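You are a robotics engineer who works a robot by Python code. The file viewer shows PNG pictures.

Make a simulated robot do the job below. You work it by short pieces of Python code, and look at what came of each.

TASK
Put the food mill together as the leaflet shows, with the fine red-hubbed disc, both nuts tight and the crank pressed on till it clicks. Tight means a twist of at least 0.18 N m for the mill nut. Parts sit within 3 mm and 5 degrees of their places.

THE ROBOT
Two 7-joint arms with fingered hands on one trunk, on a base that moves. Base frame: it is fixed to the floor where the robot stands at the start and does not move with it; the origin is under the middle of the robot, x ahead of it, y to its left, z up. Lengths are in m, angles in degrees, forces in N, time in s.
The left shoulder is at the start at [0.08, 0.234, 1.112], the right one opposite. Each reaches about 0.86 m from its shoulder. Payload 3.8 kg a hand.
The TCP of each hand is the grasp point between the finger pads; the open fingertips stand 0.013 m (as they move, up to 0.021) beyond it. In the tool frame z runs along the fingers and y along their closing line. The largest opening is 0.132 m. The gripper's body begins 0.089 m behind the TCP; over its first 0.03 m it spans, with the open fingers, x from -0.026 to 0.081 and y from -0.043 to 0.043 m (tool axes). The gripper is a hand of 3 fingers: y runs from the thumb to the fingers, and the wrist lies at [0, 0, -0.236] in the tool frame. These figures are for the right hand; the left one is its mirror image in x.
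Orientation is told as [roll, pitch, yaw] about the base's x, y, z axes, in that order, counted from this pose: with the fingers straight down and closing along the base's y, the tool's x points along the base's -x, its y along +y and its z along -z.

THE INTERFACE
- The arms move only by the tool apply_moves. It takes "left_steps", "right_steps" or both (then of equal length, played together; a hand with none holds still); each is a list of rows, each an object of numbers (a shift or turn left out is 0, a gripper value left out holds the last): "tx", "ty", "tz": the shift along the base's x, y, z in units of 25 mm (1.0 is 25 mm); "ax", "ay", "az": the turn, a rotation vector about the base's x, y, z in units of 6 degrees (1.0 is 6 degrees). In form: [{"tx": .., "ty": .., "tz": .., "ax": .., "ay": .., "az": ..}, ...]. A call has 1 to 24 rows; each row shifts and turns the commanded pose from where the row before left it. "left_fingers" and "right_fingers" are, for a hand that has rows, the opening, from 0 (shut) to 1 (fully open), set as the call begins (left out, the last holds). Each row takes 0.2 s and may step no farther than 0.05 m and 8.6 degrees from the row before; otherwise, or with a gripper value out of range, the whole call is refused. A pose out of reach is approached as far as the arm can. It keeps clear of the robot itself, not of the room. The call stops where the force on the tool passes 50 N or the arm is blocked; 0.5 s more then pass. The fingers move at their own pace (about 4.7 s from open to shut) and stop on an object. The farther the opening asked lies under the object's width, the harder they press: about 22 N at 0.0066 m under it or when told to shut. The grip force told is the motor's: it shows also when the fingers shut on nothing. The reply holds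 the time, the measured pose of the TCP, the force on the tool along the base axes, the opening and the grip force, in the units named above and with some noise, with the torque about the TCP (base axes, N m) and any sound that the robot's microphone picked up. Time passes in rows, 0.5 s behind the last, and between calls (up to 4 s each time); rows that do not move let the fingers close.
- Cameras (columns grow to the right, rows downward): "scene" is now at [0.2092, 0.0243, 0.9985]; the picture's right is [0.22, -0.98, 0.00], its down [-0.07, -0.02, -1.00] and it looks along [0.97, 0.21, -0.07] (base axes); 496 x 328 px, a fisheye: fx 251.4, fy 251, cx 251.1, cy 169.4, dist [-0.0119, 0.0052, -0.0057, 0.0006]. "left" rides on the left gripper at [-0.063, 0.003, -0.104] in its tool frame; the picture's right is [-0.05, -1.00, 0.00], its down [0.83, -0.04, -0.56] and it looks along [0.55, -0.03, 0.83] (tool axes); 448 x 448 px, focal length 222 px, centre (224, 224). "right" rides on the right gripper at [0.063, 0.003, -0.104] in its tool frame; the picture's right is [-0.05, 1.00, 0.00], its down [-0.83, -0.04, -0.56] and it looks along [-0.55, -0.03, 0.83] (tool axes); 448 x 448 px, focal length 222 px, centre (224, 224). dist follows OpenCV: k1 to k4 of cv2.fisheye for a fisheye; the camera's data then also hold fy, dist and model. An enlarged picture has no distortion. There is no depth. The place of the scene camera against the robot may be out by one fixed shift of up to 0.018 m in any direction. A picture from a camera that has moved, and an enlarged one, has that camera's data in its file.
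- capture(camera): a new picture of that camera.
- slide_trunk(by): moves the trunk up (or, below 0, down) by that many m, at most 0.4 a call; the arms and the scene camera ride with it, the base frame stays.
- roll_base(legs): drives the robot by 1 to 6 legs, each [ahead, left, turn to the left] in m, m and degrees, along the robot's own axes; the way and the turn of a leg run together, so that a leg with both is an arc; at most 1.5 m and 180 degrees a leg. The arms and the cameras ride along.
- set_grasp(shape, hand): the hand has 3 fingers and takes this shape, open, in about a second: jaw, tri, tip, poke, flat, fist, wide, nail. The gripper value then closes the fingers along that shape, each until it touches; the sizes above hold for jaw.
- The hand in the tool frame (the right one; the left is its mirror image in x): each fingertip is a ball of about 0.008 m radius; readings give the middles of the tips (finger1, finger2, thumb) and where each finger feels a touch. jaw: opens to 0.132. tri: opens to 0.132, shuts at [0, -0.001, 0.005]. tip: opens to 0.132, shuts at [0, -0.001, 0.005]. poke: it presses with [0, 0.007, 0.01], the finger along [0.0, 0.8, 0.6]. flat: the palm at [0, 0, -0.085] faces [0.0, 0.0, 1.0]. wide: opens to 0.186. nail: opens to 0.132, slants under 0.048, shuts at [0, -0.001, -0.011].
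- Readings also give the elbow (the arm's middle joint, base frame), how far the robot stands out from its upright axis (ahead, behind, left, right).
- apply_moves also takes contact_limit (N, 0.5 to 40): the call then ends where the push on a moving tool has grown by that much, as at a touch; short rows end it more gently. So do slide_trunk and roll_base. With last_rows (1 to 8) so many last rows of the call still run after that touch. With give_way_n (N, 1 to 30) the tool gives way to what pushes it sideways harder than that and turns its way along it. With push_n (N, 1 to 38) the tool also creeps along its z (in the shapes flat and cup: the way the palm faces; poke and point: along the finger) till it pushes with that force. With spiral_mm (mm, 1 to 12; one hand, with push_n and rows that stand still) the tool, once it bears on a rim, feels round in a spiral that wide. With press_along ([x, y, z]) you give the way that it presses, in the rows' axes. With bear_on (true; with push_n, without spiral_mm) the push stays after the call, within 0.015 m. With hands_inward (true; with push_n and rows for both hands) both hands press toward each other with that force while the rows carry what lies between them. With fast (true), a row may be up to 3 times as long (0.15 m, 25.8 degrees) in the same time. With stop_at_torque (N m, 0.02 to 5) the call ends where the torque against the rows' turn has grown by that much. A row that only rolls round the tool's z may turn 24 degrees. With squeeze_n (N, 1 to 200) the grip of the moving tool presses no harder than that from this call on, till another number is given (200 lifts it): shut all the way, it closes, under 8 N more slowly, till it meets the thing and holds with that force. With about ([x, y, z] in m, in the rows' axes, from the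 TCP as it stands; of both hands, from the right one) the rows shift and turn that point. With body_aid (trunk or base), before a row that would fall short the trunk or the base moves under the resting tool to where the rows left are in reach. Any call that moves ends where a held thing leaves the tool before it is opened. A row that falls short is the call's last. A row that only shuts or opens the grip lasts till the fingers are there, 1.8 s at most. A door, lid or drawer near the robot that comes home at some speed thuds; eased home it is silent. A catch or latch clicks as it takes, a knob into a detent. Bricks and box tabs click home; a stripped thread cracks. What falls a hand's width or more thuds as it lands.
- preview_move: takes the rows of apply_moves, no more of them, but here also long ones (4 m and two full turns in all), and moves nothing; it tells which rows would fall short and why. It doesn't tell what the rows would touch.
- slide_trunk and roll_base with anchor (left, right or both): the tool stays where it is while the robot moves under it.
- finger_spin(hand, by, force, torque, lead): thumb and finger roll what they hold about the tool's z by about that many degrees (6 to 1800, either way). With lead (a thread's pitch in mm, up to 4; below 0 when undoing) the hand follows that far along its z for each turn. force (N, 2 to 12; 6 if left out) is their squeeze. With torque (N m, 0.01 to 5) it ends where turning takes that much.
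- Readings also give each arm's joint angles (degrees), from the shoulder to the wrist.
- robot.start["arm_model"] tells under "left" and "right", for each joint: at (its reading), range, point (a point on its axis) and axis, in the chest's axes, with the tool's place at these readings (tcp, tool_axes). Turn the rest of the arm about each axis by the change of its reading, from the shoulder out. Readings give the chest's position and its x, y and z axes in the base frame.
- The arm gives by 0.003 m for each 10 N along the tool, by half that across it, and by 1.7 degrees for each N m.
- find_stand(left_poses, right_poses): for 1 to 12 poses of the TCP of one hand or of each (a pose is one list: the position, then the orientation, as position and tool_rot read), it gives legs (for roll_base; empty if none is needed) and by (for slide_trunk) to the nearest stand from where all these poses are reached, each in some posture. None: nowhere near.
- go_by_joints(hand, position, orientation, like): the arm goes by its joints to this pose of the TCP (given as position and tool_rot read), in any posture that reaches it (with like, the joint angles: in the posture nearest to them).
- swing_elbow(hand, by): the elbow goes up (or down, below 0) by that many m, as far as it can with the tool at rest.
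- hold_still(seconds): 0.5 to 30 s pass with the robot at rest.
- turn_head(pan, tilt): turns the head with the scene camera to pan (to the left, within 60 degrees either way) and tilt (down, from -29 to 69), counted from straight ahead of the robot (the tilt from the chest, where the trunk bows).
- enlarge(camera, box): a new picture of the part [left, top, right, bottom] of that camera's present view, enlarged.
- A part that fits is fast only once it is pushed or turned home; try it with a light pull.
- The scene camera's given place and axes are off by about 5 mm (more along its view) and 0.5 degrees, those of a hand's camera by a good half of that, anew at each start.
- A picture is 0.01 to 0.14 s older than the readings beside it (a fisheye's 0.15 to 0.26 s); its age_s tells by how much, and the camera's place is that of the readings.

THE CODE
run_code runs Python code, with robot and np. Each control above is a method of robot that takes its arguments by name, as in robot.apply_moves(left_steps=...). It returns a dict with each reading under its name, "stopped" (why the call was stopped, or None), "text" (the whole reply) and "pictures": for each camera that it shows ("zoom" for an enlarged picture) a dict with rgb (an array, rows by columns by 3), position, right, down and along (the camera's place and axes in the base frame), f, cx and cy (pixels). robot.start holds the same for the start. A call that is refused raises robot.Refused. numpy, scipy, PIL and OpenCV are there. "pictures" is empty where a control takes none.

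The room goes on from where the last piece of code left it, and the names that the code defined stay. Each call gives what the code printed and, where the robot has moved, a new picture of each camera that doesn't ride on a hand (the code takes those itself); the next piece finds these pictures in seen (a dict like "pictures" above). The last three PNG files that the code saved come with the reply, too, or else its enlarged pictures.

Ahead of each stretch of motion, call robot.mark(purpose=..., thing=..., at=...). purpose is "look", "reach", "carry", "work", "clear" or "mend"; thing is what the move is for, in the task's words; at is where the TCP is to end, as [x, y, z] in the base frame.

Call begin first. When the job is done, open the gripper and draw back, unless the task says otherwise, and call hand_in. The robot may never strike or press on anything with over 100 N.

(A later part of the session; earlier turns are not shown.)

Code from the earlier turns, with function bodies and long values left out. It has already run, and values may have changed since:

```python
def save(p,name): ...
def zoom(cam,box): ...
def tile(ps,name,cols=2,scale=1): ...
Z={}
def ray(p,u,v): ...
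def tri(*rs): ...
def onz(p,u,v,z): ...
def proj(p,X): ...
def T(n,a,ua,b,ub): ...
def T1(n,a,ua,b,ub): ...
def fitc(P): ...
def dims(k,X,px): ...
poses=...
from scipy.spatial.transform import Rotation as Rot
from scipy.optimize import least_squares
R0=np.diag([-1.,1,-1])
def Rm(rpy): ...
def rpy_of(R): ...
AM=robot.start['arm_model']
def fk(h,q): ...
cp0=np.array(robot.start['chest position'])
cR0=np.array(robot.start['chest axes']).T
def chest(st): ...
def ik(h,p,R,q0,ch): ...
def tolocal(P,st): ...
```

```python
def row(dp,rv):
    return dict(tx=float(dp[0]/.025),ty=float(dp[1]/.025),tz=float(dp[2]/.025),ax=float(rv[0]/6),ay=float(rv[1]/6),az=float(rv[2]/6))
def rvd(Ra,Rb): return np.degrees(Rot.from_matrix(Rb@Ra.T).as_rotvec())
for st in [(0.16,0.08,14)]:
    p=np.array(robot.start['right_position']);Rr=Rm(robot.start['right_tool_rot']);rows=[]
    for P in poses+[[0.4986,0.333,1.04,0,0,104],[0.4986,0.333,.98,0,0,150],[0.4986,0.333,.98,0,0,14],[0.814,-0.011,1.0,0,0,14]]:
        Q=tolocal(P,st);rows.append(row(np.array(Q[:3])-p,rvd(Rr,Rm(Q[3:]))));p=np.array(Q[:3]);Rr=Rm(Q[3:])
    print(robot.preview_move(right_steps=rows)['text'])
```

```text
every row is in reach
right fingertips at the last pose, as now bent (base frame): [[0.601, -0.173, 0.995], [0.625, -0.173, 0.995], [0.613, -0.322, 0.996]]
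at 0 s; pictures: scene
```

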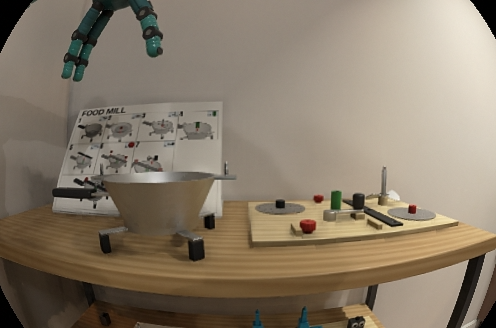

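```python
LOG=[];S={}
def upd(r,show=True):
    S.update({k:v for k,v in r.items() if k not in('pictures','text')});LOG.append(dict(S))
    if show: print(r['text'])
    return r
upd(robot.start,False)
for k in Z: Z[k]['cam']={'r':'right','l':'left','s':'scene'}[k[0]]; Z[k]['S']=dict(S)
def snap(k,cam,box=None):
    p=zoom(cam,box) if box is not None else robot.capture(camera=cam)['pictures'][cam]
    p['cam']=cam;p['S']=dict(S);Z[k]=p;return p
snap('s11','scene',[55,5,175,95])
robot.mark(purpose='reach',thing='fine red-hubbed disc',at=[0.53,0.06,1.168])
r=upd(robot.roll_base(legs=[[0.168,0.063,14]]))
tile([snap('l4','left'),snap('r4','right')],'a.png',scale=1.5)
```

```text
t: 6.1
left_position: [0.5061, 0.4193, 1.1161]
left_tool_rot: [0.0, 0.0, 12.0]
left_force: [0.0, 0.2, 0.3]
left_wrist_torque: [-0.02, 0.0, 0.02]
left_gripper_width: 0.1319
left_finger_force: 0.0
left_shape: jaw
left_fingertips: [[-0.0114, 0.0734, 0.0052], [0.0123, 0.0739, 0.0052], [-0.001, -0.075, 0.0041]]
left_joint angles: [118.1, 81.9, -54.3, 104.4, -64.7, 115.2, -31.9]
left_elbow: [0.3042, 0.5931, 1.2107]
right_position: [0.5078, 0.0385, 1.1672]
right_tool_rot: [0.1, 0.0, 12.1]
right_force: [0.8, 0.3, 0.5]
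right_wrist_torque: [-0.01, -0.01, -0.01]
right_gripper_width: 0.1319
right_finger_force: 0.0
right_shape: jaw
right_fingertips: [[0.012, 0.074, 0.0051], [-0.0122, 0.0733, 0.0051], [0.0, -0.0743, 0.0042]]
right_joint angles: [146.2, 65.0, -72.1, 107.0, 131.6, -105.0, -8.2]
right_elbow: [0.5045, -0.2436, 1.306]
trunk travel left (down, up): [-0.401, 0.081]
robot x, y, heading: [0.1386, 0.0692, 12.1]
stands out: [0.519, 0.28, 0.547, 0.446]
chest position: [0.1708, 0.0769, 1.1025]
chest axes: [[0.8955, 0.1897, -0.4025], [-0.2073, 0.9783, 0.0], [0.3938, 0.0834, 0.9154]]
head pan, tilt: [12.4, 4.1]
stops so far: 1
stopped in leg 1: the robot was blocked (the scanner: something stands in an arm's way); the commanded pose is now the measured one
at 6 s; pictures: scene, a.png
```

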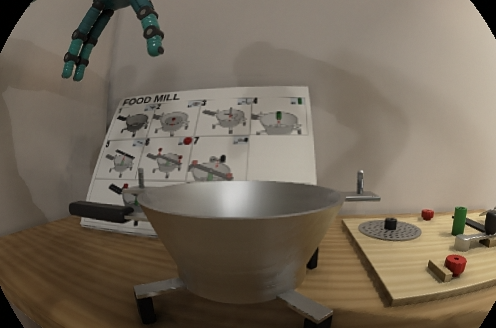

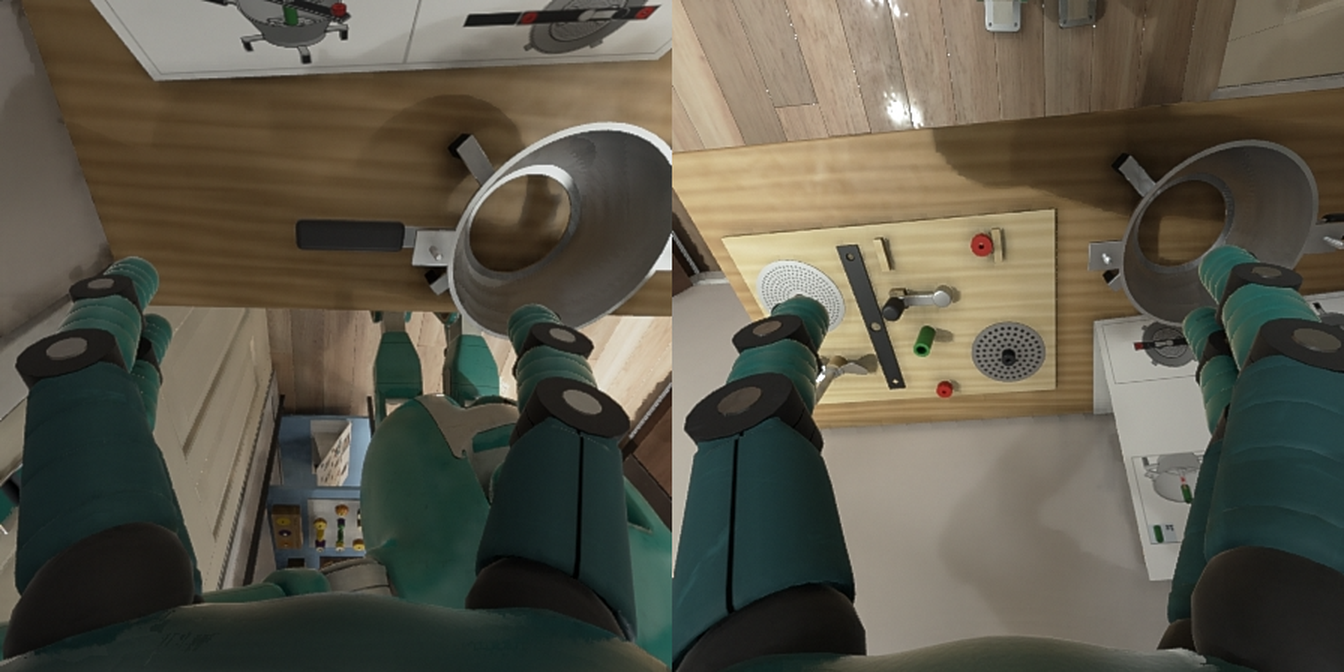

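```python
th=np.radians(13.6);nv=np.array([np.cos(th),np.sin(th),0]);tv=np.array([-np.sin(th),np.cos(th),0]);ez=np.array([0,0,1.])
def nt(p): return np.array([p@nv,p@tv,p[2]])
for uv in [(65,170),(20,50),(105,255)]: print('table left end',nt(onz(Z['l4'],uv[0]/1.5,uv[1]/1.5,0.866)))
for uv in [(275,330),(282,410)]: print('left wall floor',nt(onz(Z['l4'],uv[0]/1.5,uv[1]/1.5,0.0)))
for uv in [(1220-672,90),(1340-672,80)]: print('right cam wall floor',nt(onz(Z['r4'],uv[0]/1.5,uv[1]/1.5,0.0)))
print('elbow',nt(np.array(S['left_elbow'])),nt(np.array(S['left_position'])))
tile([snap('l5','left',[130,0,260,70]),snap('l6','left',[290,0,448,70]),snap('l7','left',[0,100,220,320]),snap('r5','right',[280,0,448,168])],'a.png')
tile([snap('r6','right',[270,200,370,400]),snap('s12','scene',[0,0,250,328])],'b.png',scale=1.5)
```

```text
table left end [0.5999 0.5496 0.866 ]
table left end [0.688  0.5485 0.866 ]
table left end [0.5156 0.5416 0.866 ]
left wall floor [-0.138   0.5363 -0.    ]
left wall floor [-0.6294  0.5384  0.    ]
right cam wall floor [0.4351 0.5762 0.    ]
right cam wall floor [0.4397 0.9321 0.    ]
elbow [0.4351 0.5049 1.2107] [0.5905 0.2885 1.1161]
at 6 s; pictures: a.png, b.png
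```

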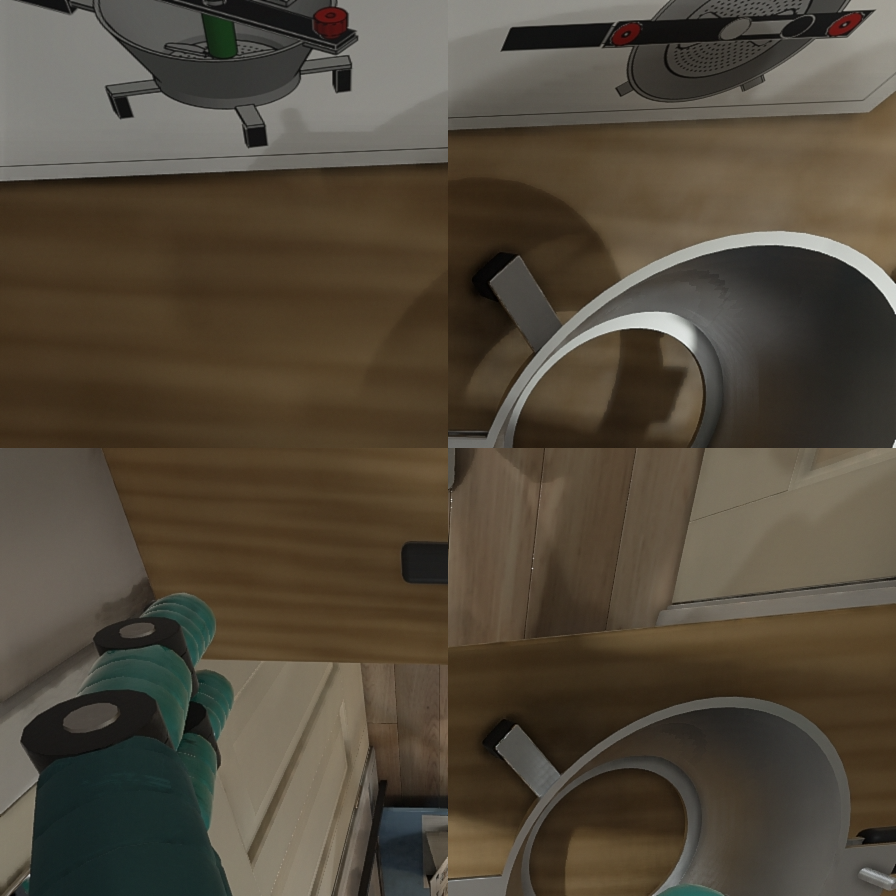

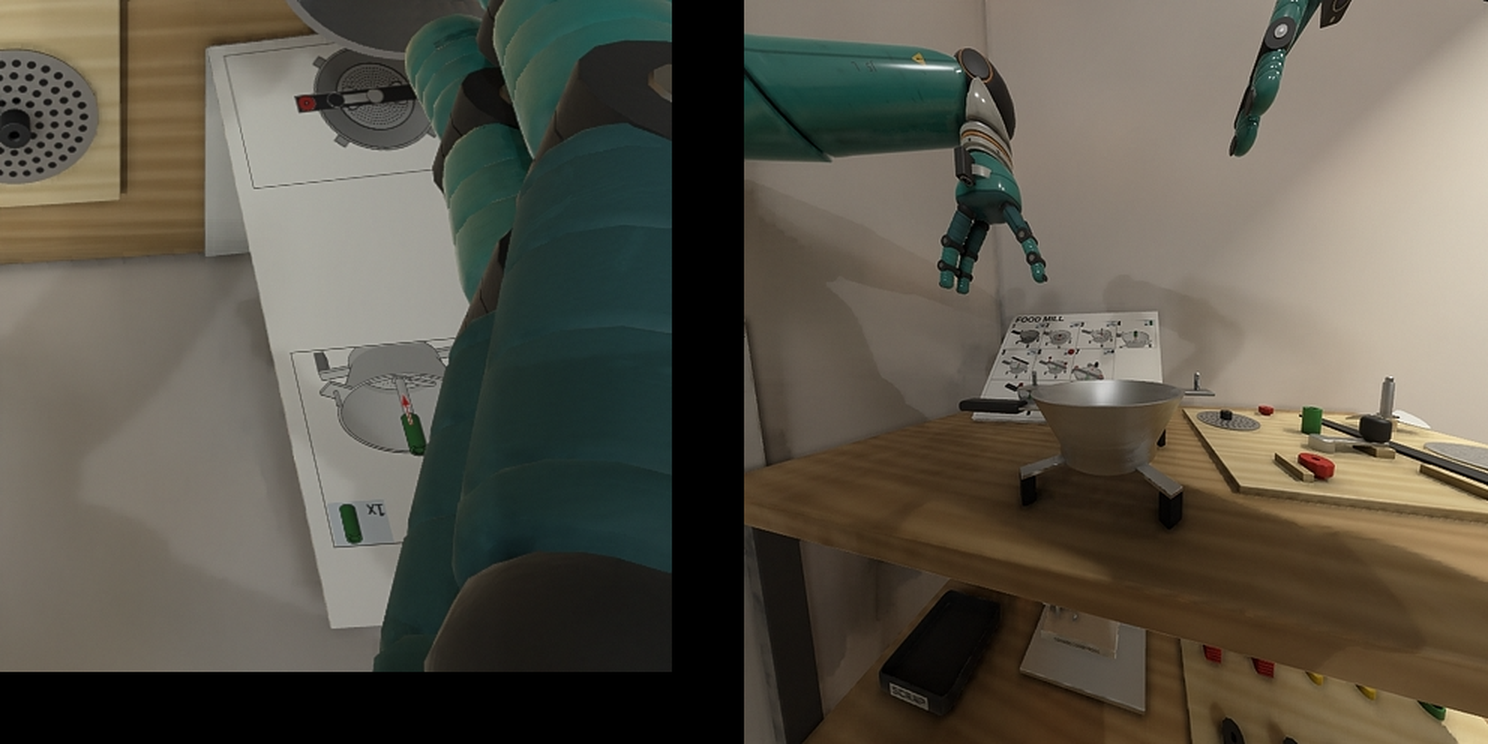

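```python
def W(n,t,z): return nv*n+tv*t+ez*z
def chnow(): return np.array(S['chest position']),np.array(S['chest axes']).T
def ike(h,p,R,q0,ch,elz):
    cp,cR=ch;pl=cR.T@(np.array(p)-cp);Rl=cR.T@R;rg=np.array(AM[h]['range'])
    def f(q):
        a,b,pts=fk(h,q);return np.r_[(a-pl)*1000,np.degrees(Rot.from_matrix(b@Rl.T).as_rotvec())*3,((cR@pts[3]+cp)[2]-elz)*100,(q-q0)*0.002]
    s=least_squares(f,np.clip(q0,rg[:,0]+.5,rg[:,1]-.5),bounds=(rg[:,0],rg[:,1]))
    return s.x,np.linalg.norm(s.fun[:6]),cR@fk(h,s.x)[2][3]+cp
qL=np.array(S['left_joint angles']);ch=chnow()
for tilt in [20,35]:
  for off in [0.05,0]:
    Rr=Rm([0,tilt,103.6]);p=W(0.563,0.285,0.937)-Rr[:,2]*off
    for elz in [0.9,0.95,1.0,1.3,1.35,1.39]:
        q,e,el=ike('left',p,Rr,qL,ch,elz)
        mx=max((ch[1]@fk('left',qL+(q-qL)*s)[2][3]+ch[0])@tv for s in np.linspace(0,1,21))
        print(tilt,off,elz,q.round(0),round(e,1),nt(el).round(3),'max t on the way',round(mx,3))
print(robot.preview_move(left_steps=[row([0,0,-.05],[0,0,0])]))
```

```text
20 0.05 0.9 [ 54.  67.   8. 119. -77. 115.  58.] 1.9 [0.396 0.536 1.006] max t on the way 0.536
20 0.05 0.95 [ 55.  67.   7. 118. -77. 115.  58.] 1.0 [0.397 0.536 1.008] max t on the way 0.536
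20 0.05 1.0 [ 55.  68.   7. 118. -77. 115.  58.] 0.2 [0.397 0.536 1.009] max t on the way 0.536
20 0.05 1.3 [ 170.  101. -143.  119.  -55.   69.   36.] 1.2 [0.322 0.552 1.243] max t on the way 0.552
20 0.05 1.35 [ 170.  101. -143.  119.  -55.   69.   36.] 2.1 [0.323 0.551 1.245] max t on the way 0.551
20 0.05 1.39 [ 170.  100. -143.  119.  -54.   69.   36.] 2.9 [0.324 0.55  1.246] max t on the way 0.55
20 0 0.9 [ 50.  60.   6. 122. -85. 115.  57.] 1.1 [0.393 0.52  0.964] max t on the way 0.52
20 0 0.95 [ 51.  60.   6. 122. -85. 115.  57.] 0.3 [0.394 0.52  0.966] max t on the way 0.52
20 0 1.0 [ 50.  69.   1. 122. -81. 107.  56.] 0.0 [0.381 0.542 1.   ] max t on the way 0.542
20 0 1.3 [ 165.   96. -147.  122.  -57.   57.   36.] 0.8 [0.341 0.541 1.254] max t on the way 0.541
20 0 1.35 [ 165.   96. -147.  122.  -56.   57.   36.] 1.5 [0.342 0.539 1.255] max t on the way 0.539
20 0 1.39 [ 165.   96. -147.  122.  -56.   57.   36.] 2.2 [0.343 0.539 1.256] max t on the way 0.539
35 0.05 0.9 [ 45.  59.  21. 114. -75. 115.  51.] 0.9 [0.372 0.526 0.953] max t on the way 0.526
35 0.05 0.95 [ 45.  59.  21. 114. -74. 115.  51.] 0.1 [0.372 0.527 0.955] max t on the way 0.527
35 0.05 1.0 [ 40.  71.  16. 114. -69. 103.  46.] 0.0 [0.345 0.56  1.   ] max t on the way 0.56
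35 0.05 1.3 [ 17. 134.  -9. 112. -12.  56.  -4.] 0.0 [0.3  0.51 1.3 ] max t on the way 0.573
35 0.05 1.35 [ 11. 147. -15. 112.   7.  56. -22.] 0.0 [0.317 0.455 1.342] max t on the way 0.572
35 0.05 1.39 [ 11. 147. -15. 112.   6.  56. -21.] 0.3 [0.317 0.455 1.342] max t on the way 0.572
35 0 0.9 [ 44.  51.  19. 118. -82. 115.  51.] 0.2 [0.371 0.501 0.915] max t on the way 0.504
35 0 0.95 [ 40.  61.  14. 118. -77. 105.  49.] 0.0 [0.353 0.534 0.95 ] max t on the way 0.534
35 0 1.0 [ 37.  72.   8. 118. -71.  93.  46.] 0.0 [0.335 0.564 1.   ] max t on the way 0.564
35 0 1.3 [ 161.  104. -147.  118.  -45.   55.   20.] 1.4 [0.317 0.562 1.22 ] max t on the way 0.562
35 0 1.35 [ 161.  104. -147.  118.  -44.   55.   19.] 2.2 [0.319 0.561 1.221] max t on the way 0.561
35 0 1.39 [ 160.  103. -147.  118.  -44.   55.   19.] 2.8 [0.32  0.561 1.222] max t on the way 0.561
{'stopped': None, 'text': 'every row is in reach\nleft fingertips at the last pose, as now bent (base frame): [[0.502, 0.494, 1.061], [0.478, 0.489, 1.061], [0.521, 0.345, 1.062]]', 'every row is in reach': '', 'left fingertips at the last pose, as now bent (base frame)': [[0.502, 0.494, 1.061], [0.478, 0.489, 1.061], [0.521, 0.345, 1.062]], 'pictures': {}}
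at 6 s; pictures: scene
```

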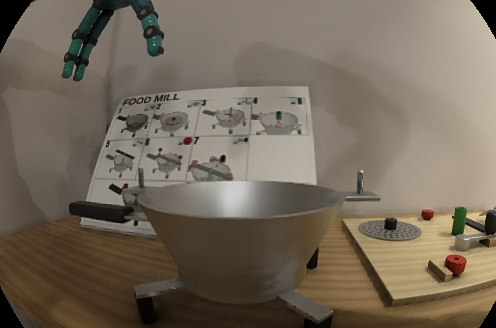

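```python
def stand(n,t,h): p=W(n,t,0);return (p[0],p[1],h+13.6)
def asif(P,st):
    Q=tolocal(P,st);c=S['robot x, y, heading'];Rz=Rot.from_euler('z',c[2],degrees=True).as_matrix()
    return list(Rz@np.array(Q[:3])+[c[0],c[1],0])+[Q[3],Q[4],Q[5]+c[2]]
tour=poses+[[0.4986,0.333,1.03,0,0,104],[0.4986,0.333,.98,0,0,150],[0.4986,0.333,.98,0,0,14],[0.814,-0.011,1.0,0,0,14]]
for s_ in [(0.175,-0.06,8),(0.185,-0.06,6)]:
    st=stand(*s_);print(s_,st);q=np.array(AM['right']['at'])
    for P in tour:
        q,e,el=ik('right',P[:3],Rm(P[3:]),q,chest(st));print(P,q.round(0),round(e,1),el.round(2))
    for tilt in [20,35]:
      for off in [0.06,0]:
        Rr=Rm([0,tilt,103.6]);p=W(0.563,0.285,0.937)-Rr[:,2]*off
        q,e,el=ik('left',p,Rr,qL,chest(st));print('L',tilt,off,q.round(0),nt(el),max(nt(ike('left',p,Rr,q,chest(st),z)[2])[1] for z in np.arange(1.05,1.25,.025)))
    p=np.array(S['right_position']);Rr=Rm(S['right_tool_rot']);rows=[]
    for P in tour:
        Q=asif(P,st);rows.append(row(np.array(Q[:3])-p,rvd(Rr,Rm(Q[3:]))));p=np.array(Q[:3]);Rr=Rm(Q[3:])
    print(robot.preview_move(right_steps=rows)['text'])
snap('r7','right',[95,150,235,275]);snap('r8','right',[265,85,448,215]);snap('l8','left',[190,120,320,200]);snap('s13','scene',[120,160,165,205]);snap('s14','scene',[338,160,385,207])
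tile([Z['r7'],Z['r8'],Z['l8']],'a.png',cols=3,scale=1.5);tile([Z['s13'],Z['s14']],'b.png')
```

```text
(0.175, -0.06, 8) (np.float64(0.18420170188740098), np.float64(-0.017167790241759524), 21.6)
[0.691, -0.205, 0.888, 0, 0, 14] [115. 103. -97. 124.  99. -75. -40.] 0.0 [ 0.54 -0.45  1.19]
[0.796, -0.17, 0.945, 0, 0, 14] [120.  89. -93.  97. 106. -84. -51.] 0.0 [ 0.6  -0.39  1.2 ]
[0.796, -0.17, 1.03, 0, 0, 14] [128.  88. -90.  91. 109. -96. -52.] 0.0 [ 0.59 -0.38  1.22]
[0.717, -0.04, 0.91, 0, 0, 14] [120.  75. -92. 109. 103. -79. -25.] 0.0 [ 0.63 -0.32  1.2 ]
[0.719, -0.1125, 0.885, 0, 0, 14] [116.  86. -95. 115. 100. -76. -31.] 0.0 [ 0.61 -0.38  1.19]
[0.814, -0.011, 0.89, 0, 0, 14] [116.  63. -93.  82. 104. -80. -40.] 0.0 [ 0.66 -0.26  1.17]
[0.575, 0.018, 0.89, 0, 0, 104] [118.  63. -87. 129.  98. -77. -82.] 0.0 [ 0.65 -0.26  1.19]
[0.522, 0.235, 0.91, 0, 0, 60] [129.  24. -87.  92. 105. -79. -36.] 0.0 [ 0.61 -0.05  1.2 ]
[0.522, 0.235, 1.05, 0, 0, 60] [139.  27. -78.  83. 116. -92. -41.] 0.0 [ 0.59 -0.05  1.26]
[0.522, 0.235, 0.97, 0, 0, 104] [130.  26. -79.  89. 107. -88. -81.] 0.0 [ 0.61 -0.05  1.21]
[0.4986, 0.333, 0.98, 0, 0, 60] [137.   6. -82.  59. 111. -89. -47.] 0.0 [0.54 0.04 1.21]
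[0.546, 0.137, 0.98, 0, 0, 60] [131.  44. -81. 109. 111. -85. -36.] 0.0 [ 0.64 -0.15  1.23]
[0.4986, 0.333, 1.03, 0, 0, 104] [139.   6. -76.  54. 111. -96. -93.] 0.0 [0.53 0.04 1.23]
[0.4986, 0.333, 0.98, 0, 0, 150] [ 133.    6.  -76.   59.  105.  -93. -136.] 0.0 [0.54 0.04 1.2 ]
[0.4986, 0.333, 0.98, 0, 0, 14] [143.   7. -93.  59. 123. -83.  -4.] 0.0 [0.52 0.04 1.24]
[0.814, -0.011, 1.0, 0, 0, 14] [ 133.   63. -102.   77.  115.  -86.  -45.] 0.0 [ 0.64 -0.25  1.24]
L 20 0.06 [102. 100. -67. 108. -56.  85.  26.] [0.284  0.491  1.1894] 0.4980823552878268
L 20 0 [ 97.  98. -70. 113. -60.  76.  28.] [0.2925 0.4922 1.177 ] 0.49897798204945776
L 35 0.06 [ 97. 103. -72. 101. -41.  80.   9.] [0.2667 0.4949 1.186 ] 0.5042648501669482
L 35 0 [ 93. 101. -73. 107. -44.  70.  11.] [0.277  0.4958 1.1754] 0.5045588643084857
right hand would fall short: row 11, 12, 13, 14, 15, 16 (row 11: the arm would meet the other arm; short by 0.05 m and 22.0 degrees; another posture of the arm reaches the last pose; with body_aid the robot looks for a place from which the rows are in reach)
right fingertips at the last pose, as now bent (base frame): [[0.744, 0.045, 0.995], [0.768, 0.047, 0.995], [0.767, -0.103, 0.996]]
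(0.185, -0.06, 6) (np.float64(0.19392131189318645), np.float64(-0.014816369110733627), 19.6)
[0.691, -0.205, 0.888, 0, 0, 14] [115. 101. -96. 124.  99. -75. -39.] 0.0 [ 0.54 -0.45  1.19]
[0.796, -0.17, 0.945, 0, 0, 14] [119.  87. -92.  97. 106. -85. -50.] 0.0 [ 0.6  -0.39  1.2 ]
[0.796, -0.17, 1.03, 0, 0, 14] [127.  86. -89.  92. 110. -96. -52.] 0.0 [ 0.59 -0.39  1.22]
[0.717, -0.04, 0.91, 0, 0, 14] [120.  72. -91. 109. 103. -79. -24.] 0.0 [ 0.64 -0.32  1.2 ]
[0.719, -0.1125, 0.885, 0, 0, 14] [116.  84. -94. 115. 100. -76. -30.] 0.0 [ 0.61 -0.38  1.19]
[0.814, -0.011, 0.89, 0, 0, 14] [116.  60. -92.  82. 104. -80. -39.] 0.0 [ 0.66 -0.26  1.17]
[0.575, 0.018, 0.89, 0, 0, 104] [119.  61. -86. 129.  98. -78. -82.] 0.0 [ 0.66 -0.26  1.19]
[0.522, 0.235, 0.91, 0, 0, 60] [129.  22. -86.  91. 105. -79. -36.] 0.0 [ 0.62 -0.04  1.19]
[0.522, 0.235, 1.05, 0, 0, 60] [140.  25. -77.  83. 116. -92. -41.] 0.0 [ 0.59 -0.05  1.26]
[0.522, 0.235, 0.97, 0, 0, 104] [131.  23. -78.  89. 107. -88. -81.] 0.0 [ 0.61 -0.05  1.21]
[0.4986, 0.333, 0.98, 0, 0, 60] [137.   4. -80.  58. 111. -89. -47.] 0.0 [0.54 0.04 1.21]
[0.546, 0.137, 0.98, 0, 0, 60] [131.  41. -80. 109. 110. -85. -36.] 0.0 [ 0.64 -0.15  1.23]
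[0.4986, 0.333, 1.03, 0, 0, 104] [140.   4. -75.  53. 111. -96. -93.] 0.0 [0.53 0.04 1.23]
[0.4986, 0.333, 0.98, 0, 0, 150] [ 134.    3.  -75.   58.  105.  -93. -136.] 0.0 [0.54 0.04 1.19]
[0.4986, 0.333, 0.98, 0, 0, 14] [144.   4. -92.  58. 123. -83.  -4.] 0.0 [0.52 0.04 1.24]
[0.814, -0.011, 1.0, 0, 0, 14] [ 133.   61. -100.   78.  115.  -86.  -44.] 0.0 [ 0.64 -0.26  1.24]
L 20 0.06 [102. 106. -68. 112. -55.  83.  25.] [0.2833 0.4905 1.1965] 0.5005246824380302
L 20 0 [ 97. 104. -72. 117. -59.  74.  27.] [0.2931 0.4917 1.1867] 0.5015549064633378
L 35 0.06 [ 98. 109. -74. 104. -40.  79.   8.] [0.2667 0.4929 1.1948] 0.5059908962073979
L 35 0 [ 94. 106. -76. 111. -43.  69.  10.] [0.2785 0.4939 1.1863] 0.5061755189351796
right hand would fall short: row 11, 12, 13, 14, 15, 16 (row 11: the arm would meet the other arm; short by 0.055 m and 24.0 degrees; another posture of the arm reaches the last pose; with body_aid the robot looks for a place from which the rows are in reach)
right fingertips at the last pose, as now bent (base frame): [[0.735, 0.065, 0.995], [0.759, 0.068, 0.995], [0.763, -0.082, 0.996]]
at 6 s; pictures: scene, b.png
```

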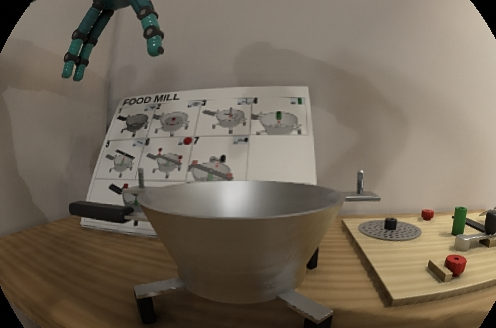

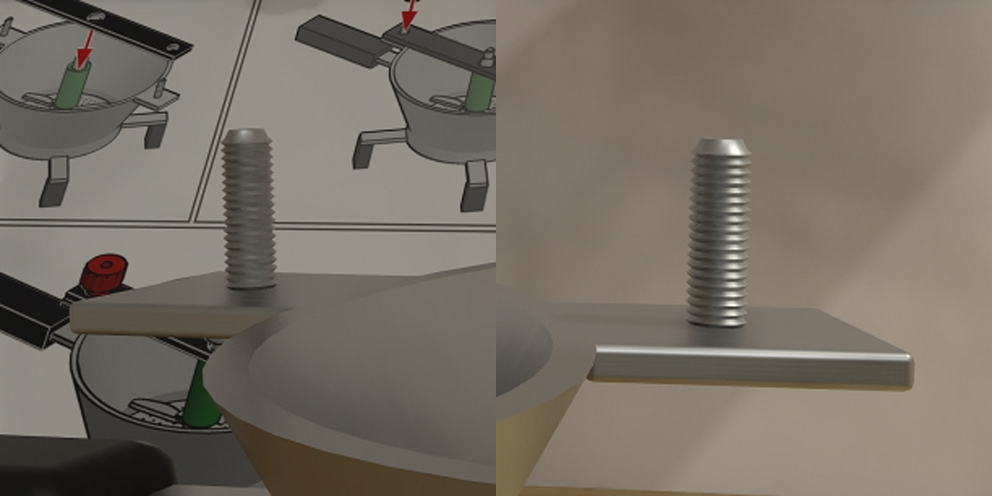

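```python
robot.mark(purpose='reach',thing='food mill handle',at=[0.495,0.386,1.116])
r=upd(robot.roll_base(legs=[[0.023,-0.101,9.5]]))
print(nt(np.array(S['left_elbow'])))
tile([snap('l9','left'),snap('r9','right')],'b.png',scale=1.5)
tile([Z['r7'],Z['r8'],Z['l8']],'a.png',cols=3,scale=1.5)
```

```text
t: 8.0
left_position: [0.4927, 0.3843, 1.1171]
left_tool_rot: [0.0, 0.0, 21.5]
left_force: [0.5, 0.2, -0.1]
left_wrist_torque: [0.0, 0.01, -0.01]
left_gripper_width: 0.1319
left_finger_force: 0.1
left_shape: jaw
left_fingertips: [[-0.0114, 0.0734, 0.0052], [0.0123, 0.0739, 0.0052], [-0.001, -0.075, 0.0041]]
left_joint angles: [118.1, 81.9, -54.3, 104.4, -64.7, 115.2, -31.9]
left_elbow: [0.2658, 0.5231, 1.2118]
right_position: [0.56, 0.0112, 1.1672]
right_tool_rot: [0.0, -0.1, 21.5]
right_force: [-0.1, -0.4, -0.1]
right_wrist_torque: [0.03, -0.01, -0.03]
right_gripper_width: 0.1319
right_finger_force: 0.0
right_shape: jaw
right_fingertips: [[0.012, 0.074, 0.0051], [-0.0122, 0.0733, 0.0051], [0.0, -0.0743, 0.0042]]
right_joint angles: [146.2, 65.0, -72.1, 107.0, 131.6, -105.0, -8.2]
right_elbow: [0.6022, -0.2665, 1.3079]
trunk travel left (down, up): [-0.401, 0.081]
robot x, y, heading: [0.1873, -0.0222, 21.8]
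stands out: [0.519, 0.28, 0.546, 0.446]
chest position: [0.2199, -0.009, 1.1027]
chest axes: [[0.8517, 0.3355, -0.4026], [-0.3663, 0.9305, 0.0004], [0.3748, 0.1471, 0.9154]]
head pan, tilt: [12.4, 4.1]
stops so far: 1
[0.3814 0.4459 1.2118]
at 8 s; pictures: scene, b.png
```

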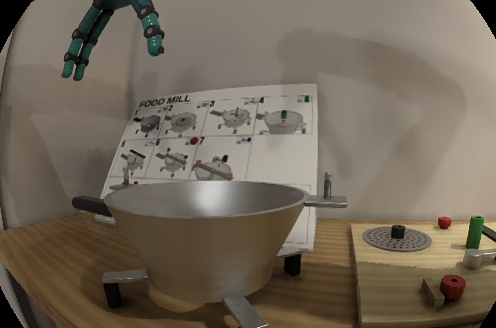

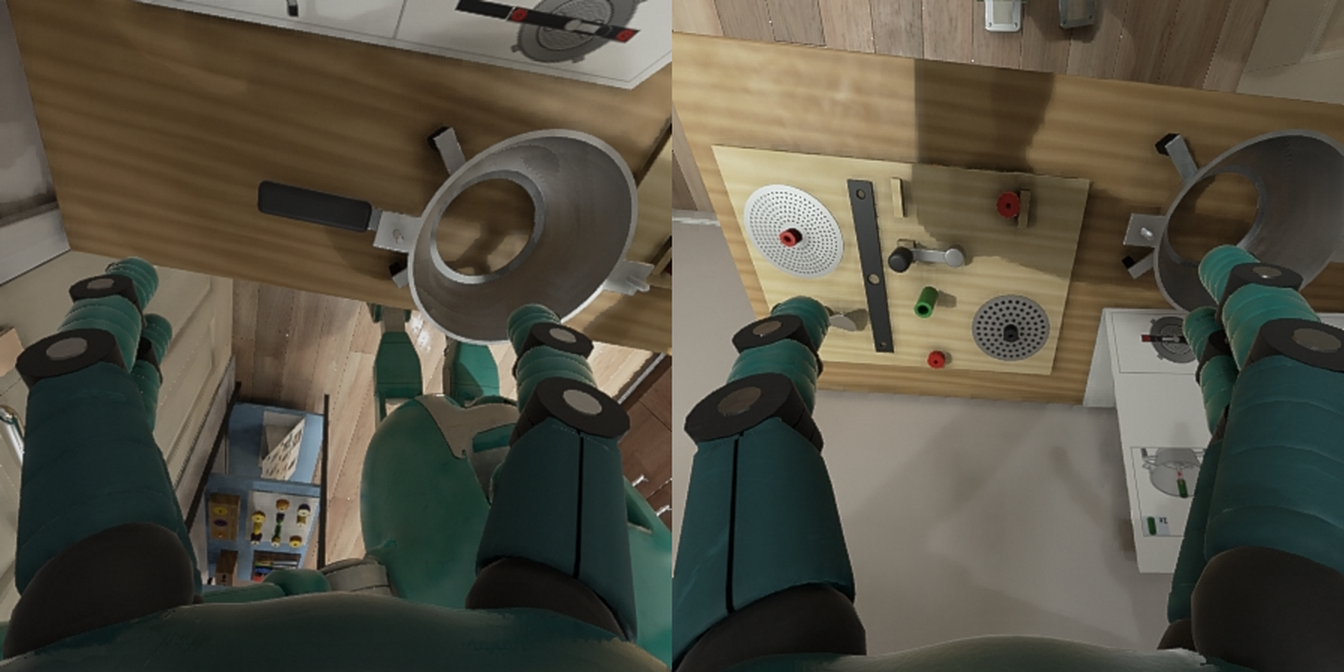

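```python
snap('r10','right',[55,110,245,250]);snap('r11','right',[285,115,360,190]);snap('l10','left',[230,120,305,195]);snap('l11','left',[373,145,448,220]);snap('s15','scene',[105,155,150,200]);snap('s16','scene',[305,165,352,212]);snap('s17','scene',[410,205,496,310])
tile([Z['r7'],Z['r10']],'c1.png',scale=2)
tile([Z['r8'],Z['r11'],Z['l8'],Z['l10'],Z['l11']],'c2.png',cols=3)
tile([Z['s15'],Z['s16'],Z['s17']],'c3.png',cols=3)
```

```text
at 8 s; pictures: c1.png, c2.png, c3.png
```

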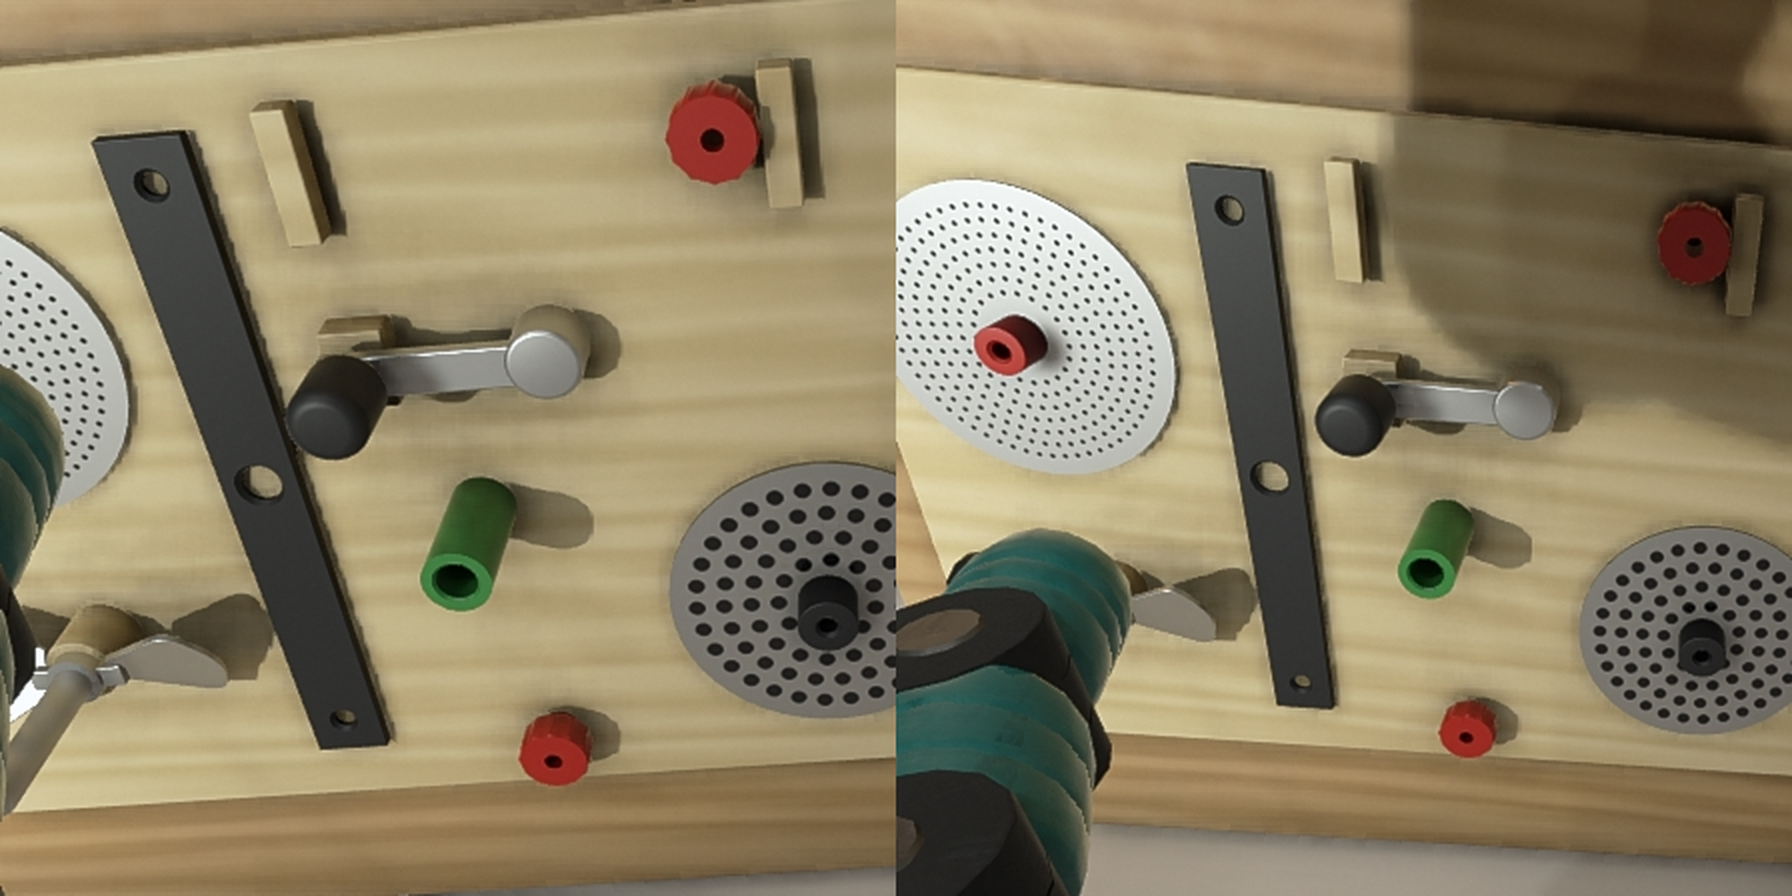

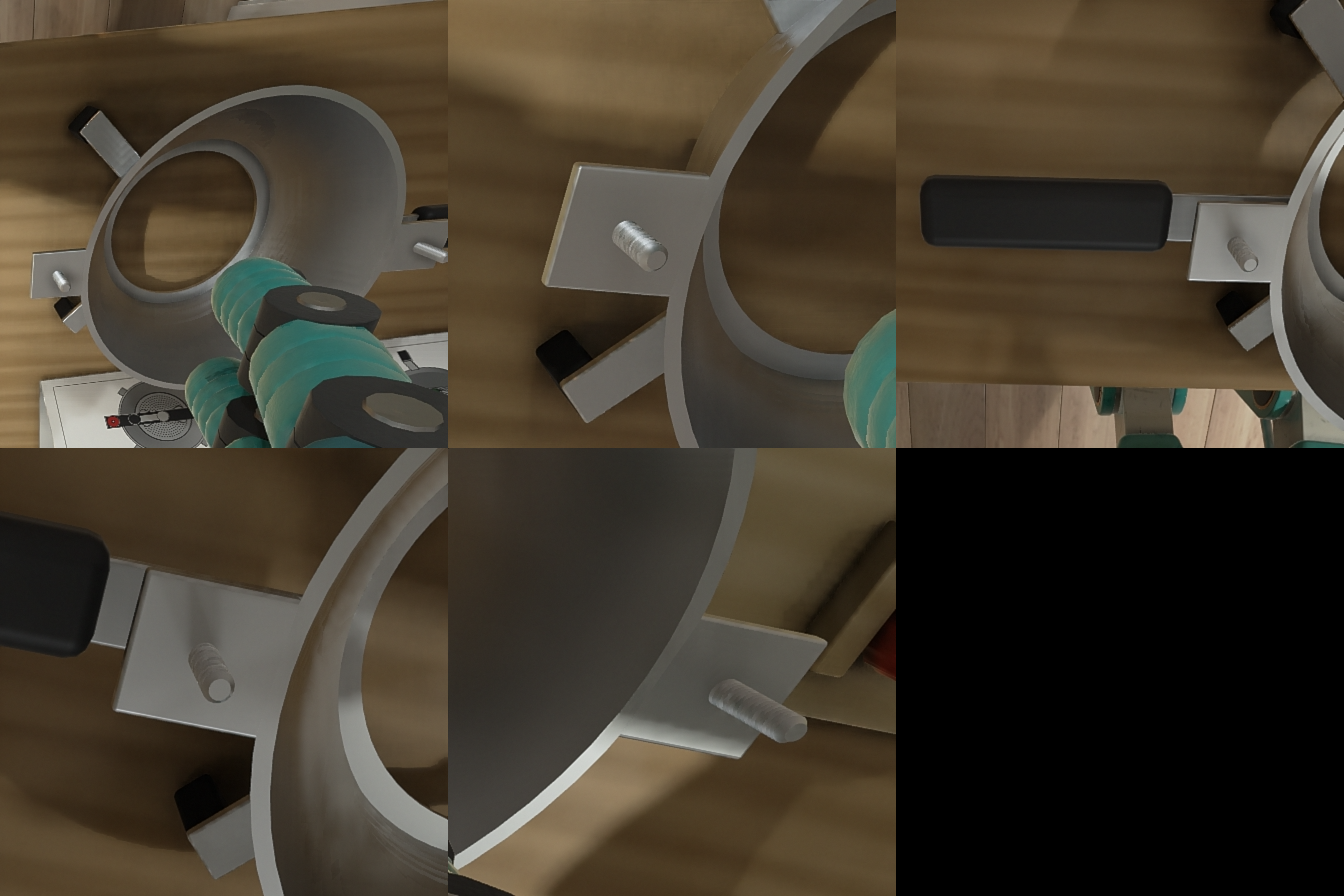

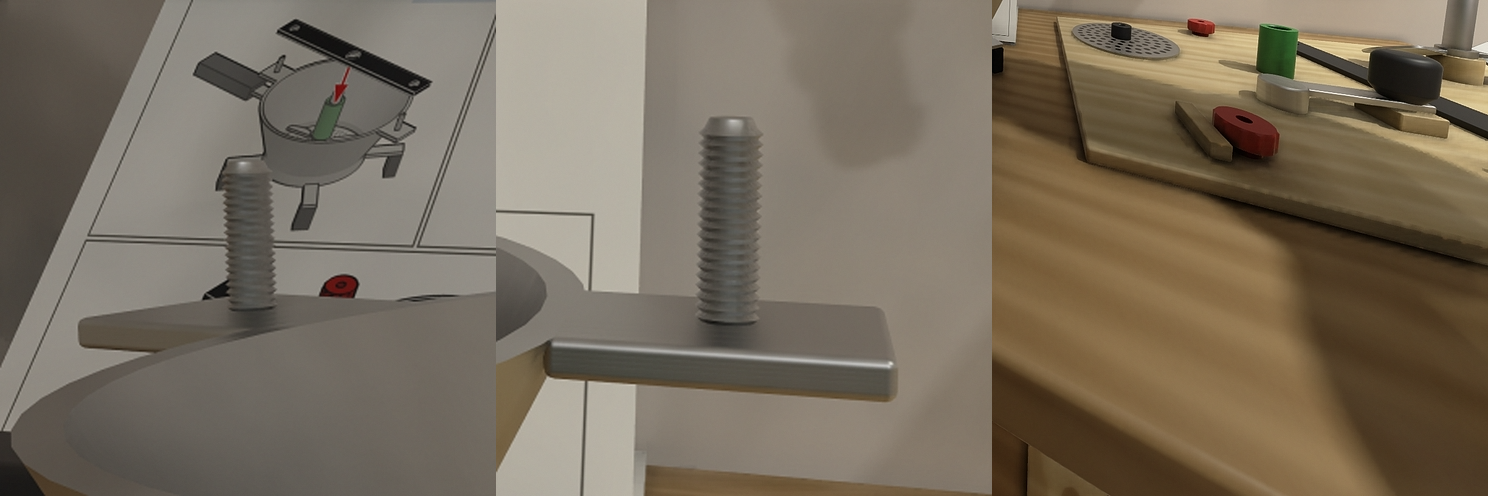

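```python
OBS=[]
def ob(name,k,u,v,sc=1,ox=0,oy=0): OBS.append((name,k,(u-ox)/sc,(v-oy)/sc))
for n,a,ua,b,ub in [('hub','r1',(331,227),'s1',(425,385)),('rotor','r1',(458,617),'s1',(180,123)),('barN','r1',(532,22),'s1',(268,487)),('barM','r1',(622,244),'s1',(62,394)),('barF','r2',(796-672,585),'s2',(1213-744,257)),('nutA','r2',(1134-672,124),'s2',(887-744,405)),('nutB','r2',(992-672,600),'s2',(964-744,210)),('sleeve','r2',(933-672,494),'s2',(1107-744,181)),('crank','r2',(987-672,305),'s2',(1058-744,329))]:
    ob(n,a,*ua,1.5);ob(n,b,*ub,1.5)
for n,u,v in [('barN',152,185),('barM',259,484),('barF',343,720),('nutA',712,140),('nutB',554,761),('sleeve',456,581),('crank',545,365)]: ob(n,'r7',u,v,2)
for n,u,v in [('hub',1000,351),('barN',1230,209),('barM',1269,478),('barF',1301,683),('nutA',1694,247),('nutB',1466,737),('sleeve',1426,573),('crank',1524,411)]: ob(n,'r10',u,v,2,896)
ob('sL','l1',222,145);ob('sL','s3',161,631,1,0,496);ob('sR','l2',818,15,1,496);ob('sR','s4',796,610,1,496,496)
ob('sL','s13',246,129);ob('sR','s14',722,139,1,496);ob('sL','s15',245,157);ob('sR','s16',731,118,1,496)
ob('sR','r8',64,287);ob('sR','r11',656,259,1,448);ob('sL','l8',1250,265,1,896);ob('sL','l10',220,690,1,0,448);ob('sR','l11',795,733,1,448,448)
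ob('nutA','s17',1244,118,1,992);ob('sleeve','s17',1279,27,1,992);ob('nutB','s17',1201,21,1,992)
ob('bL','s13',252,287);ob('bR','s14',717,323,1,496);ob('bL','s15',252,308);ob('bR','s16',727,320,1,496);ob('bL','s3',165,712,1,0,496);ob('bR','s4',797,712,1,496,496)
CAL={c:np.zeros(6) for c in ['scene','left','right']};PT={}
def cpose(p,cal=None):
    c=(cal or CAL)[p['cam']];Rc=np.stack([p['right'],p['down'],p['along']],1)
    return np.array(p['position'])+Rc@c[:3],Rc@Rot.from_rotvec(c[3:]).as_matrix()
def cray(k,u,v):
    p=Z[k];o,Rc=cpose(p);d=Rc@[(u-p['cx'])/p['f'],(v-p['cy'])/p['f'],1];return o,d/np.linalg.norm(d)
def cz(k,u,v,z): o,d=cray(k,u,v);return o+d*(z-o[2])/d[2]
def cproj(k,X):
    p=Z[k];o,Rc=cpose(p);Y=(np.asarray(X)-o)@Rc;return np.stack([p['cx']+p['f']*Y[...,0]/Y[...,2],p['cy']+p['f']*Y[...,1]/Y[...,2]],-1)
def BA(show=True):
    names=sorted({o[0] for o in OBS});cams=list(CAL)
    grp=sorted({(Z[o[1]]['cam'],Z[o[1]]['S']['t']) for o in OBS})
    for n in names:
        if n not in PT: PT[n]=tri(*[cray(*o[1:]) for o in OBS if o[0]==n])[0]
    x0=np.r_[np.concatenate([CAL[c] for c in cams]),np.concatenate([PT[n] for n in names]),np.zeros(6*len(grp))]
    ci=np.array([cams.index(Z[o[1]]['cam']) for o in OBS]);ni=np.array([names.index(o[0]) for o in OBS]);gi=np.array([grp.index((Z[o[1]]['cam'],Z[o[1]]['S']['t'])) for o in OBS])
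    O=np.array([Z[o[1]]['position'] for o in OBS]);RC=np.array([np.stack([Z[o[1]][a] for a in('right','down','along')],1) for o in OBS])
    D=np.array([[(o[2]-Z[o[1]]['cx'])/Z[o[1]]['f'],(o[3]-Z[o[1]]['cy'])/Z[o[1]]['f'],1] for o in OBS]);D/=np.linalg.norm(D,axis=1)[:,None]
    sg=np.array([[.01]*3+[.009]*3,[.003]*3+[.005]*3,[.003]*3+[.005]*3])
    def res(x):
        C=x[:18].reshape(3,6);P=x[18:18+3*len(names)].reshape(-1,3);G=x[18+3*len(names):].reshape(-1,6)
        E=C[ci]+G[gi];o=O+np.einsum('nij,nj->ni',RC,E[:,:3]);d=np.einsum('nij,nj->ni',RC,Rot.from_rotvec(E[:,3:]).apply(D))
        v=P[ni]-o;L=np.linalg.norm(v,axis=1);e=np.cross(v,d)
        return e,L,C,P,G
    def f(x):
        e,L,C,P,G=res(x);return np.r_[(e/(0.0001+0.0008*L)[:,None]).ravel(),(C/sg).ravel(),(G/([.0004]*3+[.0008]*3)).ravel()]
    s=least_squares(f,x0,x_scale=0.001);e,L,C,P,G=res(s.x)
    sd=np.sqrt(np.diag(np.linalg.inv(s.jac.T@s.jac)))
    for i,c in enumerate(cams): CAL[c]=C[i].copy()
    for i,n in enumerate(names): PT[n]=P[i].copy()
    if show:
        for i,c in enumerate(cams): print(c,(C[i,:3]*1000).round(1),np.degrees(C[i,3:]).round(2),'sd',(sd[6*i:6*i+3]*1000).round(1),np.degrees(sd[6*i+3:6*i+6]).round(2))
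        for i,n in enumerate(names): print(n,P[i],'nt',nt(P[i]),(sd[18+3*i:21+3*i]*1000).round(1))
        en=np.linalg.norm(e,axis=1)*1000;print('rms',en.std().round(2),en.mean().round(2),[(OBS[i][:2],round(en[i],1)) for i in np.argsort(-en)[:4]],'grp',np.abs(G[:,:3]).max()*1000)
BA()
print(np.linalg.norm(PT['sL']-PT['sR']),np.linalg.norm(PT['barN']-PT['barF']))
```

```text
scene [-11.    3.5   0.1] [ 0.25  0.94 -0.26] sd [1.7 2.4 1.4] [0.16 0.16 0.2 ]
left [ 1.1 -1.1 -3.9] [-0.03 -0.05 -0.19] sd [1.5 1.8 2.1] [0.24 0.19 0.18]
right [1.  2.4 4.3] [-0.16 -0.04 -0.01] sd [2.  1.9 2.1] [0.17 0.18 0.16]
bL [0.5009 0.3358 0.9604] nt [0.5659 0.2086 0.9604] [1.9 1.9 2.4]
bR [0.5494 0.1391 0.9614] nt [0.5667 0.006  0.9614] [2.  1.7 2.3]
barF [ 0.8224 -0.0891  0.8793] nt [ 0.7784 -0.28    0.8793] [3.  2.5 2.8]
barM [ 0.7235 -0.113   0.8793] nt [ 0.6767 -0.28    0.8793] [2.5 2.4 2.7]
barN [ 0.6248 -0.1365  0.8792] nt [ 0.5752 -0.2796  0.8792] [2.2 2.4 2.6]
crank [ 0.6588 -0.0217  0.8909] nt [ 0.6352 -0.176   0.8909] [2.2 2.1 2.5]
hub [ 0.6955 -0.2064  0.8938] nt [ 0.6275 -0.3642  0.8938] [2.6 2.7 2.8]
nutA [0.5828 0.0201 0.8911] nt [ 0.5712 -0.1175  0.8911] [1.9 1.9 2.4]
nutB [ 0.8185 -0.011   0.8922] nt [ 0.793  -0.2032  0.8922] [2.8 2.3 2.7]
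rotor [ 0.7961 -0.1702  0.9677] nt [ 0.7337 -0.3526  0.9677] [3.3 2.7 2.8]
sL [0.5008 0.3362 0.9802] nt [0.5658 0.209  0.9802] [1.4 1.3 2.4]
sR [0.549  0.1391 0.9813] nt [0.5664 0.0061 0.9813] [1.6 1.6 2.3]
sleeve [ 0.7228 -0.0415  0.9177] nt [ 0.6928 -0.2103  0.9177] [2.4 2.2 2.5]
rms 0.13 0.21 [(('sL', 's3'), np.float64(0.6)), (('sR', 'r11'), np.float64(0.5)), (('sR', 'r8'), np.float64(0.5)), (('sL', 's15'), np.float64(0.4))] grp 1.2767975878482372
0.20292986579606442 0.20324390870175899
at 8 s; pictures: none, as the robot has not moved
```

```python
print(Z['r9']['position'],Z['r10']['position'],Z['r11']['position'],Z['r9']['along'],Z['r11']['along'])
print(robot.capture(camera='right').keys())
from scipy.spatial.transform import Slerp
CMD={h:[np.array(S[h+'_position']),Rm(S[h+'_tool_rot'])] for h in('left','right')}
CMD['right'][1]=Rm([0,0,21.55]);CMD['left'][1]=Rm([0,0,21.5])
def curve(pts,rad=0.03):
    pts=[np.array(p,float) for p in pts];out=[pts[0]]
    for a,b,c in zip(pts,pts[1:],pts[2:]):
        r1=min(rad,np.linalg.norm(a-b)*.5);r2=min(rad,np.linalg.norm(c-b)*.5)
        p=b+(a-b)/np.linalg.norm(a-b)*r1;q=b+(c-b)/np.linalg.norm(c-b)*r2
        out+=[(1-s)**2*p+2*s*(1-s)*b+s*s*q for s in np.linspace(0,1,9)]
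    return np.array(out+[pts[-1]])
def plan(h,wps,R=None,step=0.035,n=None,rad=0.03,rspan=(0,1),ease=True):
    p0,Ra=CMD[h];R=Ra if R is None else R
    wps=np.atleast_2d(np.array(wps,float));C=curve([p0]+list(wps),rad)
    s=np.r_[0,np.cumsum(np.linalg.norm(np.diff(C,axis=0),axis=1))]+np.arange(len(C))*1e-12;rv=rvd(Ra,R)
    k=1.3 if ease else 1
    if n is None: n=int(max(1,np.ceil(s[-1]/step*k-1e-6),np.ceil(np.linalg.norm(rv)/8.2*k/(rspan[1]-rspan[0]))))
    u=np.linspace(0,1,n+1)
    if ease: u=u-0.3*np.sin(2*np.pi*u)/(2*np.pi)
    P=np.stack([np.interp(u*s[-1],s,C[:,i]) for i in range(3)],1);w=np.clip((u-rspan[0])/(rspan[1]-rspan[0]),0,1)
    return [row(P[i+1]-P[i],rv*(w[i+1]-w[i])) for i in range(n)],[wps[-1].copy(),R]
def brief(r,hs=('right',)):
    for h in hs:
        print(h,'pos',S[h+'_position'],'nt',nt(np.array(S[h+'_position'])),'rot',S[h+'_tool_rot'],'F',S[h+'_force'],'T',S[h+'_wrist_torque'],'w',S[h+'_gripper_width'],'gf',S[h+'_finger_force'])
        print('  tips',S[h+'_fingertips'],'q',S[h+'_joint angles'],'elbow',nt(np.array(S[h+'_elbow'])).round(3),'meas-cmd',((np.array(S[h+'_position'])-CMD[h][0])*1000).round(1))
    skip=('_position','_tool_rot','left_force:','right_force:','_wrist_torque','_gripper_width','_finger_force','_shape','_fingertips','_joint angles','_elbow','trunk travel','robot x','stands out','chest axes','head pan')
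    print(' | '.join(l for l in r['text'].split('\n') if not any(k in l for k in skip)))
def go(right=None,left=None,**kw):
    a={}
    if right: a['right_steps']=right[0]
    if left: a['left_steps']=left[0]
    r=upd(robot.apply_moves(**a,**kw),False)
    for h,pl in(('right',right),('left',left)):
        if pl:
            CMD[h]=[pl[1][0].copy(),pl[1][1]]
            if r['stopped']:
                CMD[h][0]=np.array(S[h+'_position'])
                if np.linalg.norm(rvd(CMD[h][1],Rm(S[h+'_tool_rot'])))>0.4: CMD[h][1]=Rm(S[h+'_tool_rot'])
    brief(r,[h for h,pl in(('right',right),('left',left)) if pl]);return r
def still(h,n): return [row(np.zeros(3),np.zeros(3))]*n,[CMD[h][0].copy(),CMD[h][1]]
RL=Rm([0,30,103.6]);HG=W(0.566,0.288,0.937)
pl=plan('left',[W(0.566,0.30,1.05),HG-RL[:,2]*0.045],RL)
pr=plan('right',[PT['hub']+[0,0,0.12],PT['hub']+[0,0,0.045]],n=len(pl[0]))
print(len(pl[0]));print(robot.preview_move(left_steps=pl[0],right_steps=pr[0])['text'])
```

```text
[ 0.4985 -0.0089  1.2708] [ 0.4985 -0.0089  1.2708] [ 0.4985 -0.0089  1.2708] [ 0.5268  0.1775 -0.8313] [ 0.5268  0.1775 -0.8313]
dict_keys(['stopped', 'text', 'taken', 'pictures'])
14
every row is in reach
left fingertips at the last pose, as now bent (base frame): [[0.403, 0.426, 0.965], [0.408, 0.406, 0.977], [0.55, 0.452, 0.971]]
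right fingertips at the last pose, as now bent (base frame): [[0.656, -0.141, 0.934], [0.679, -0.133, 0.934], [0.722, -0.276, 0.935]]
at 8 s; pictures: scene
```

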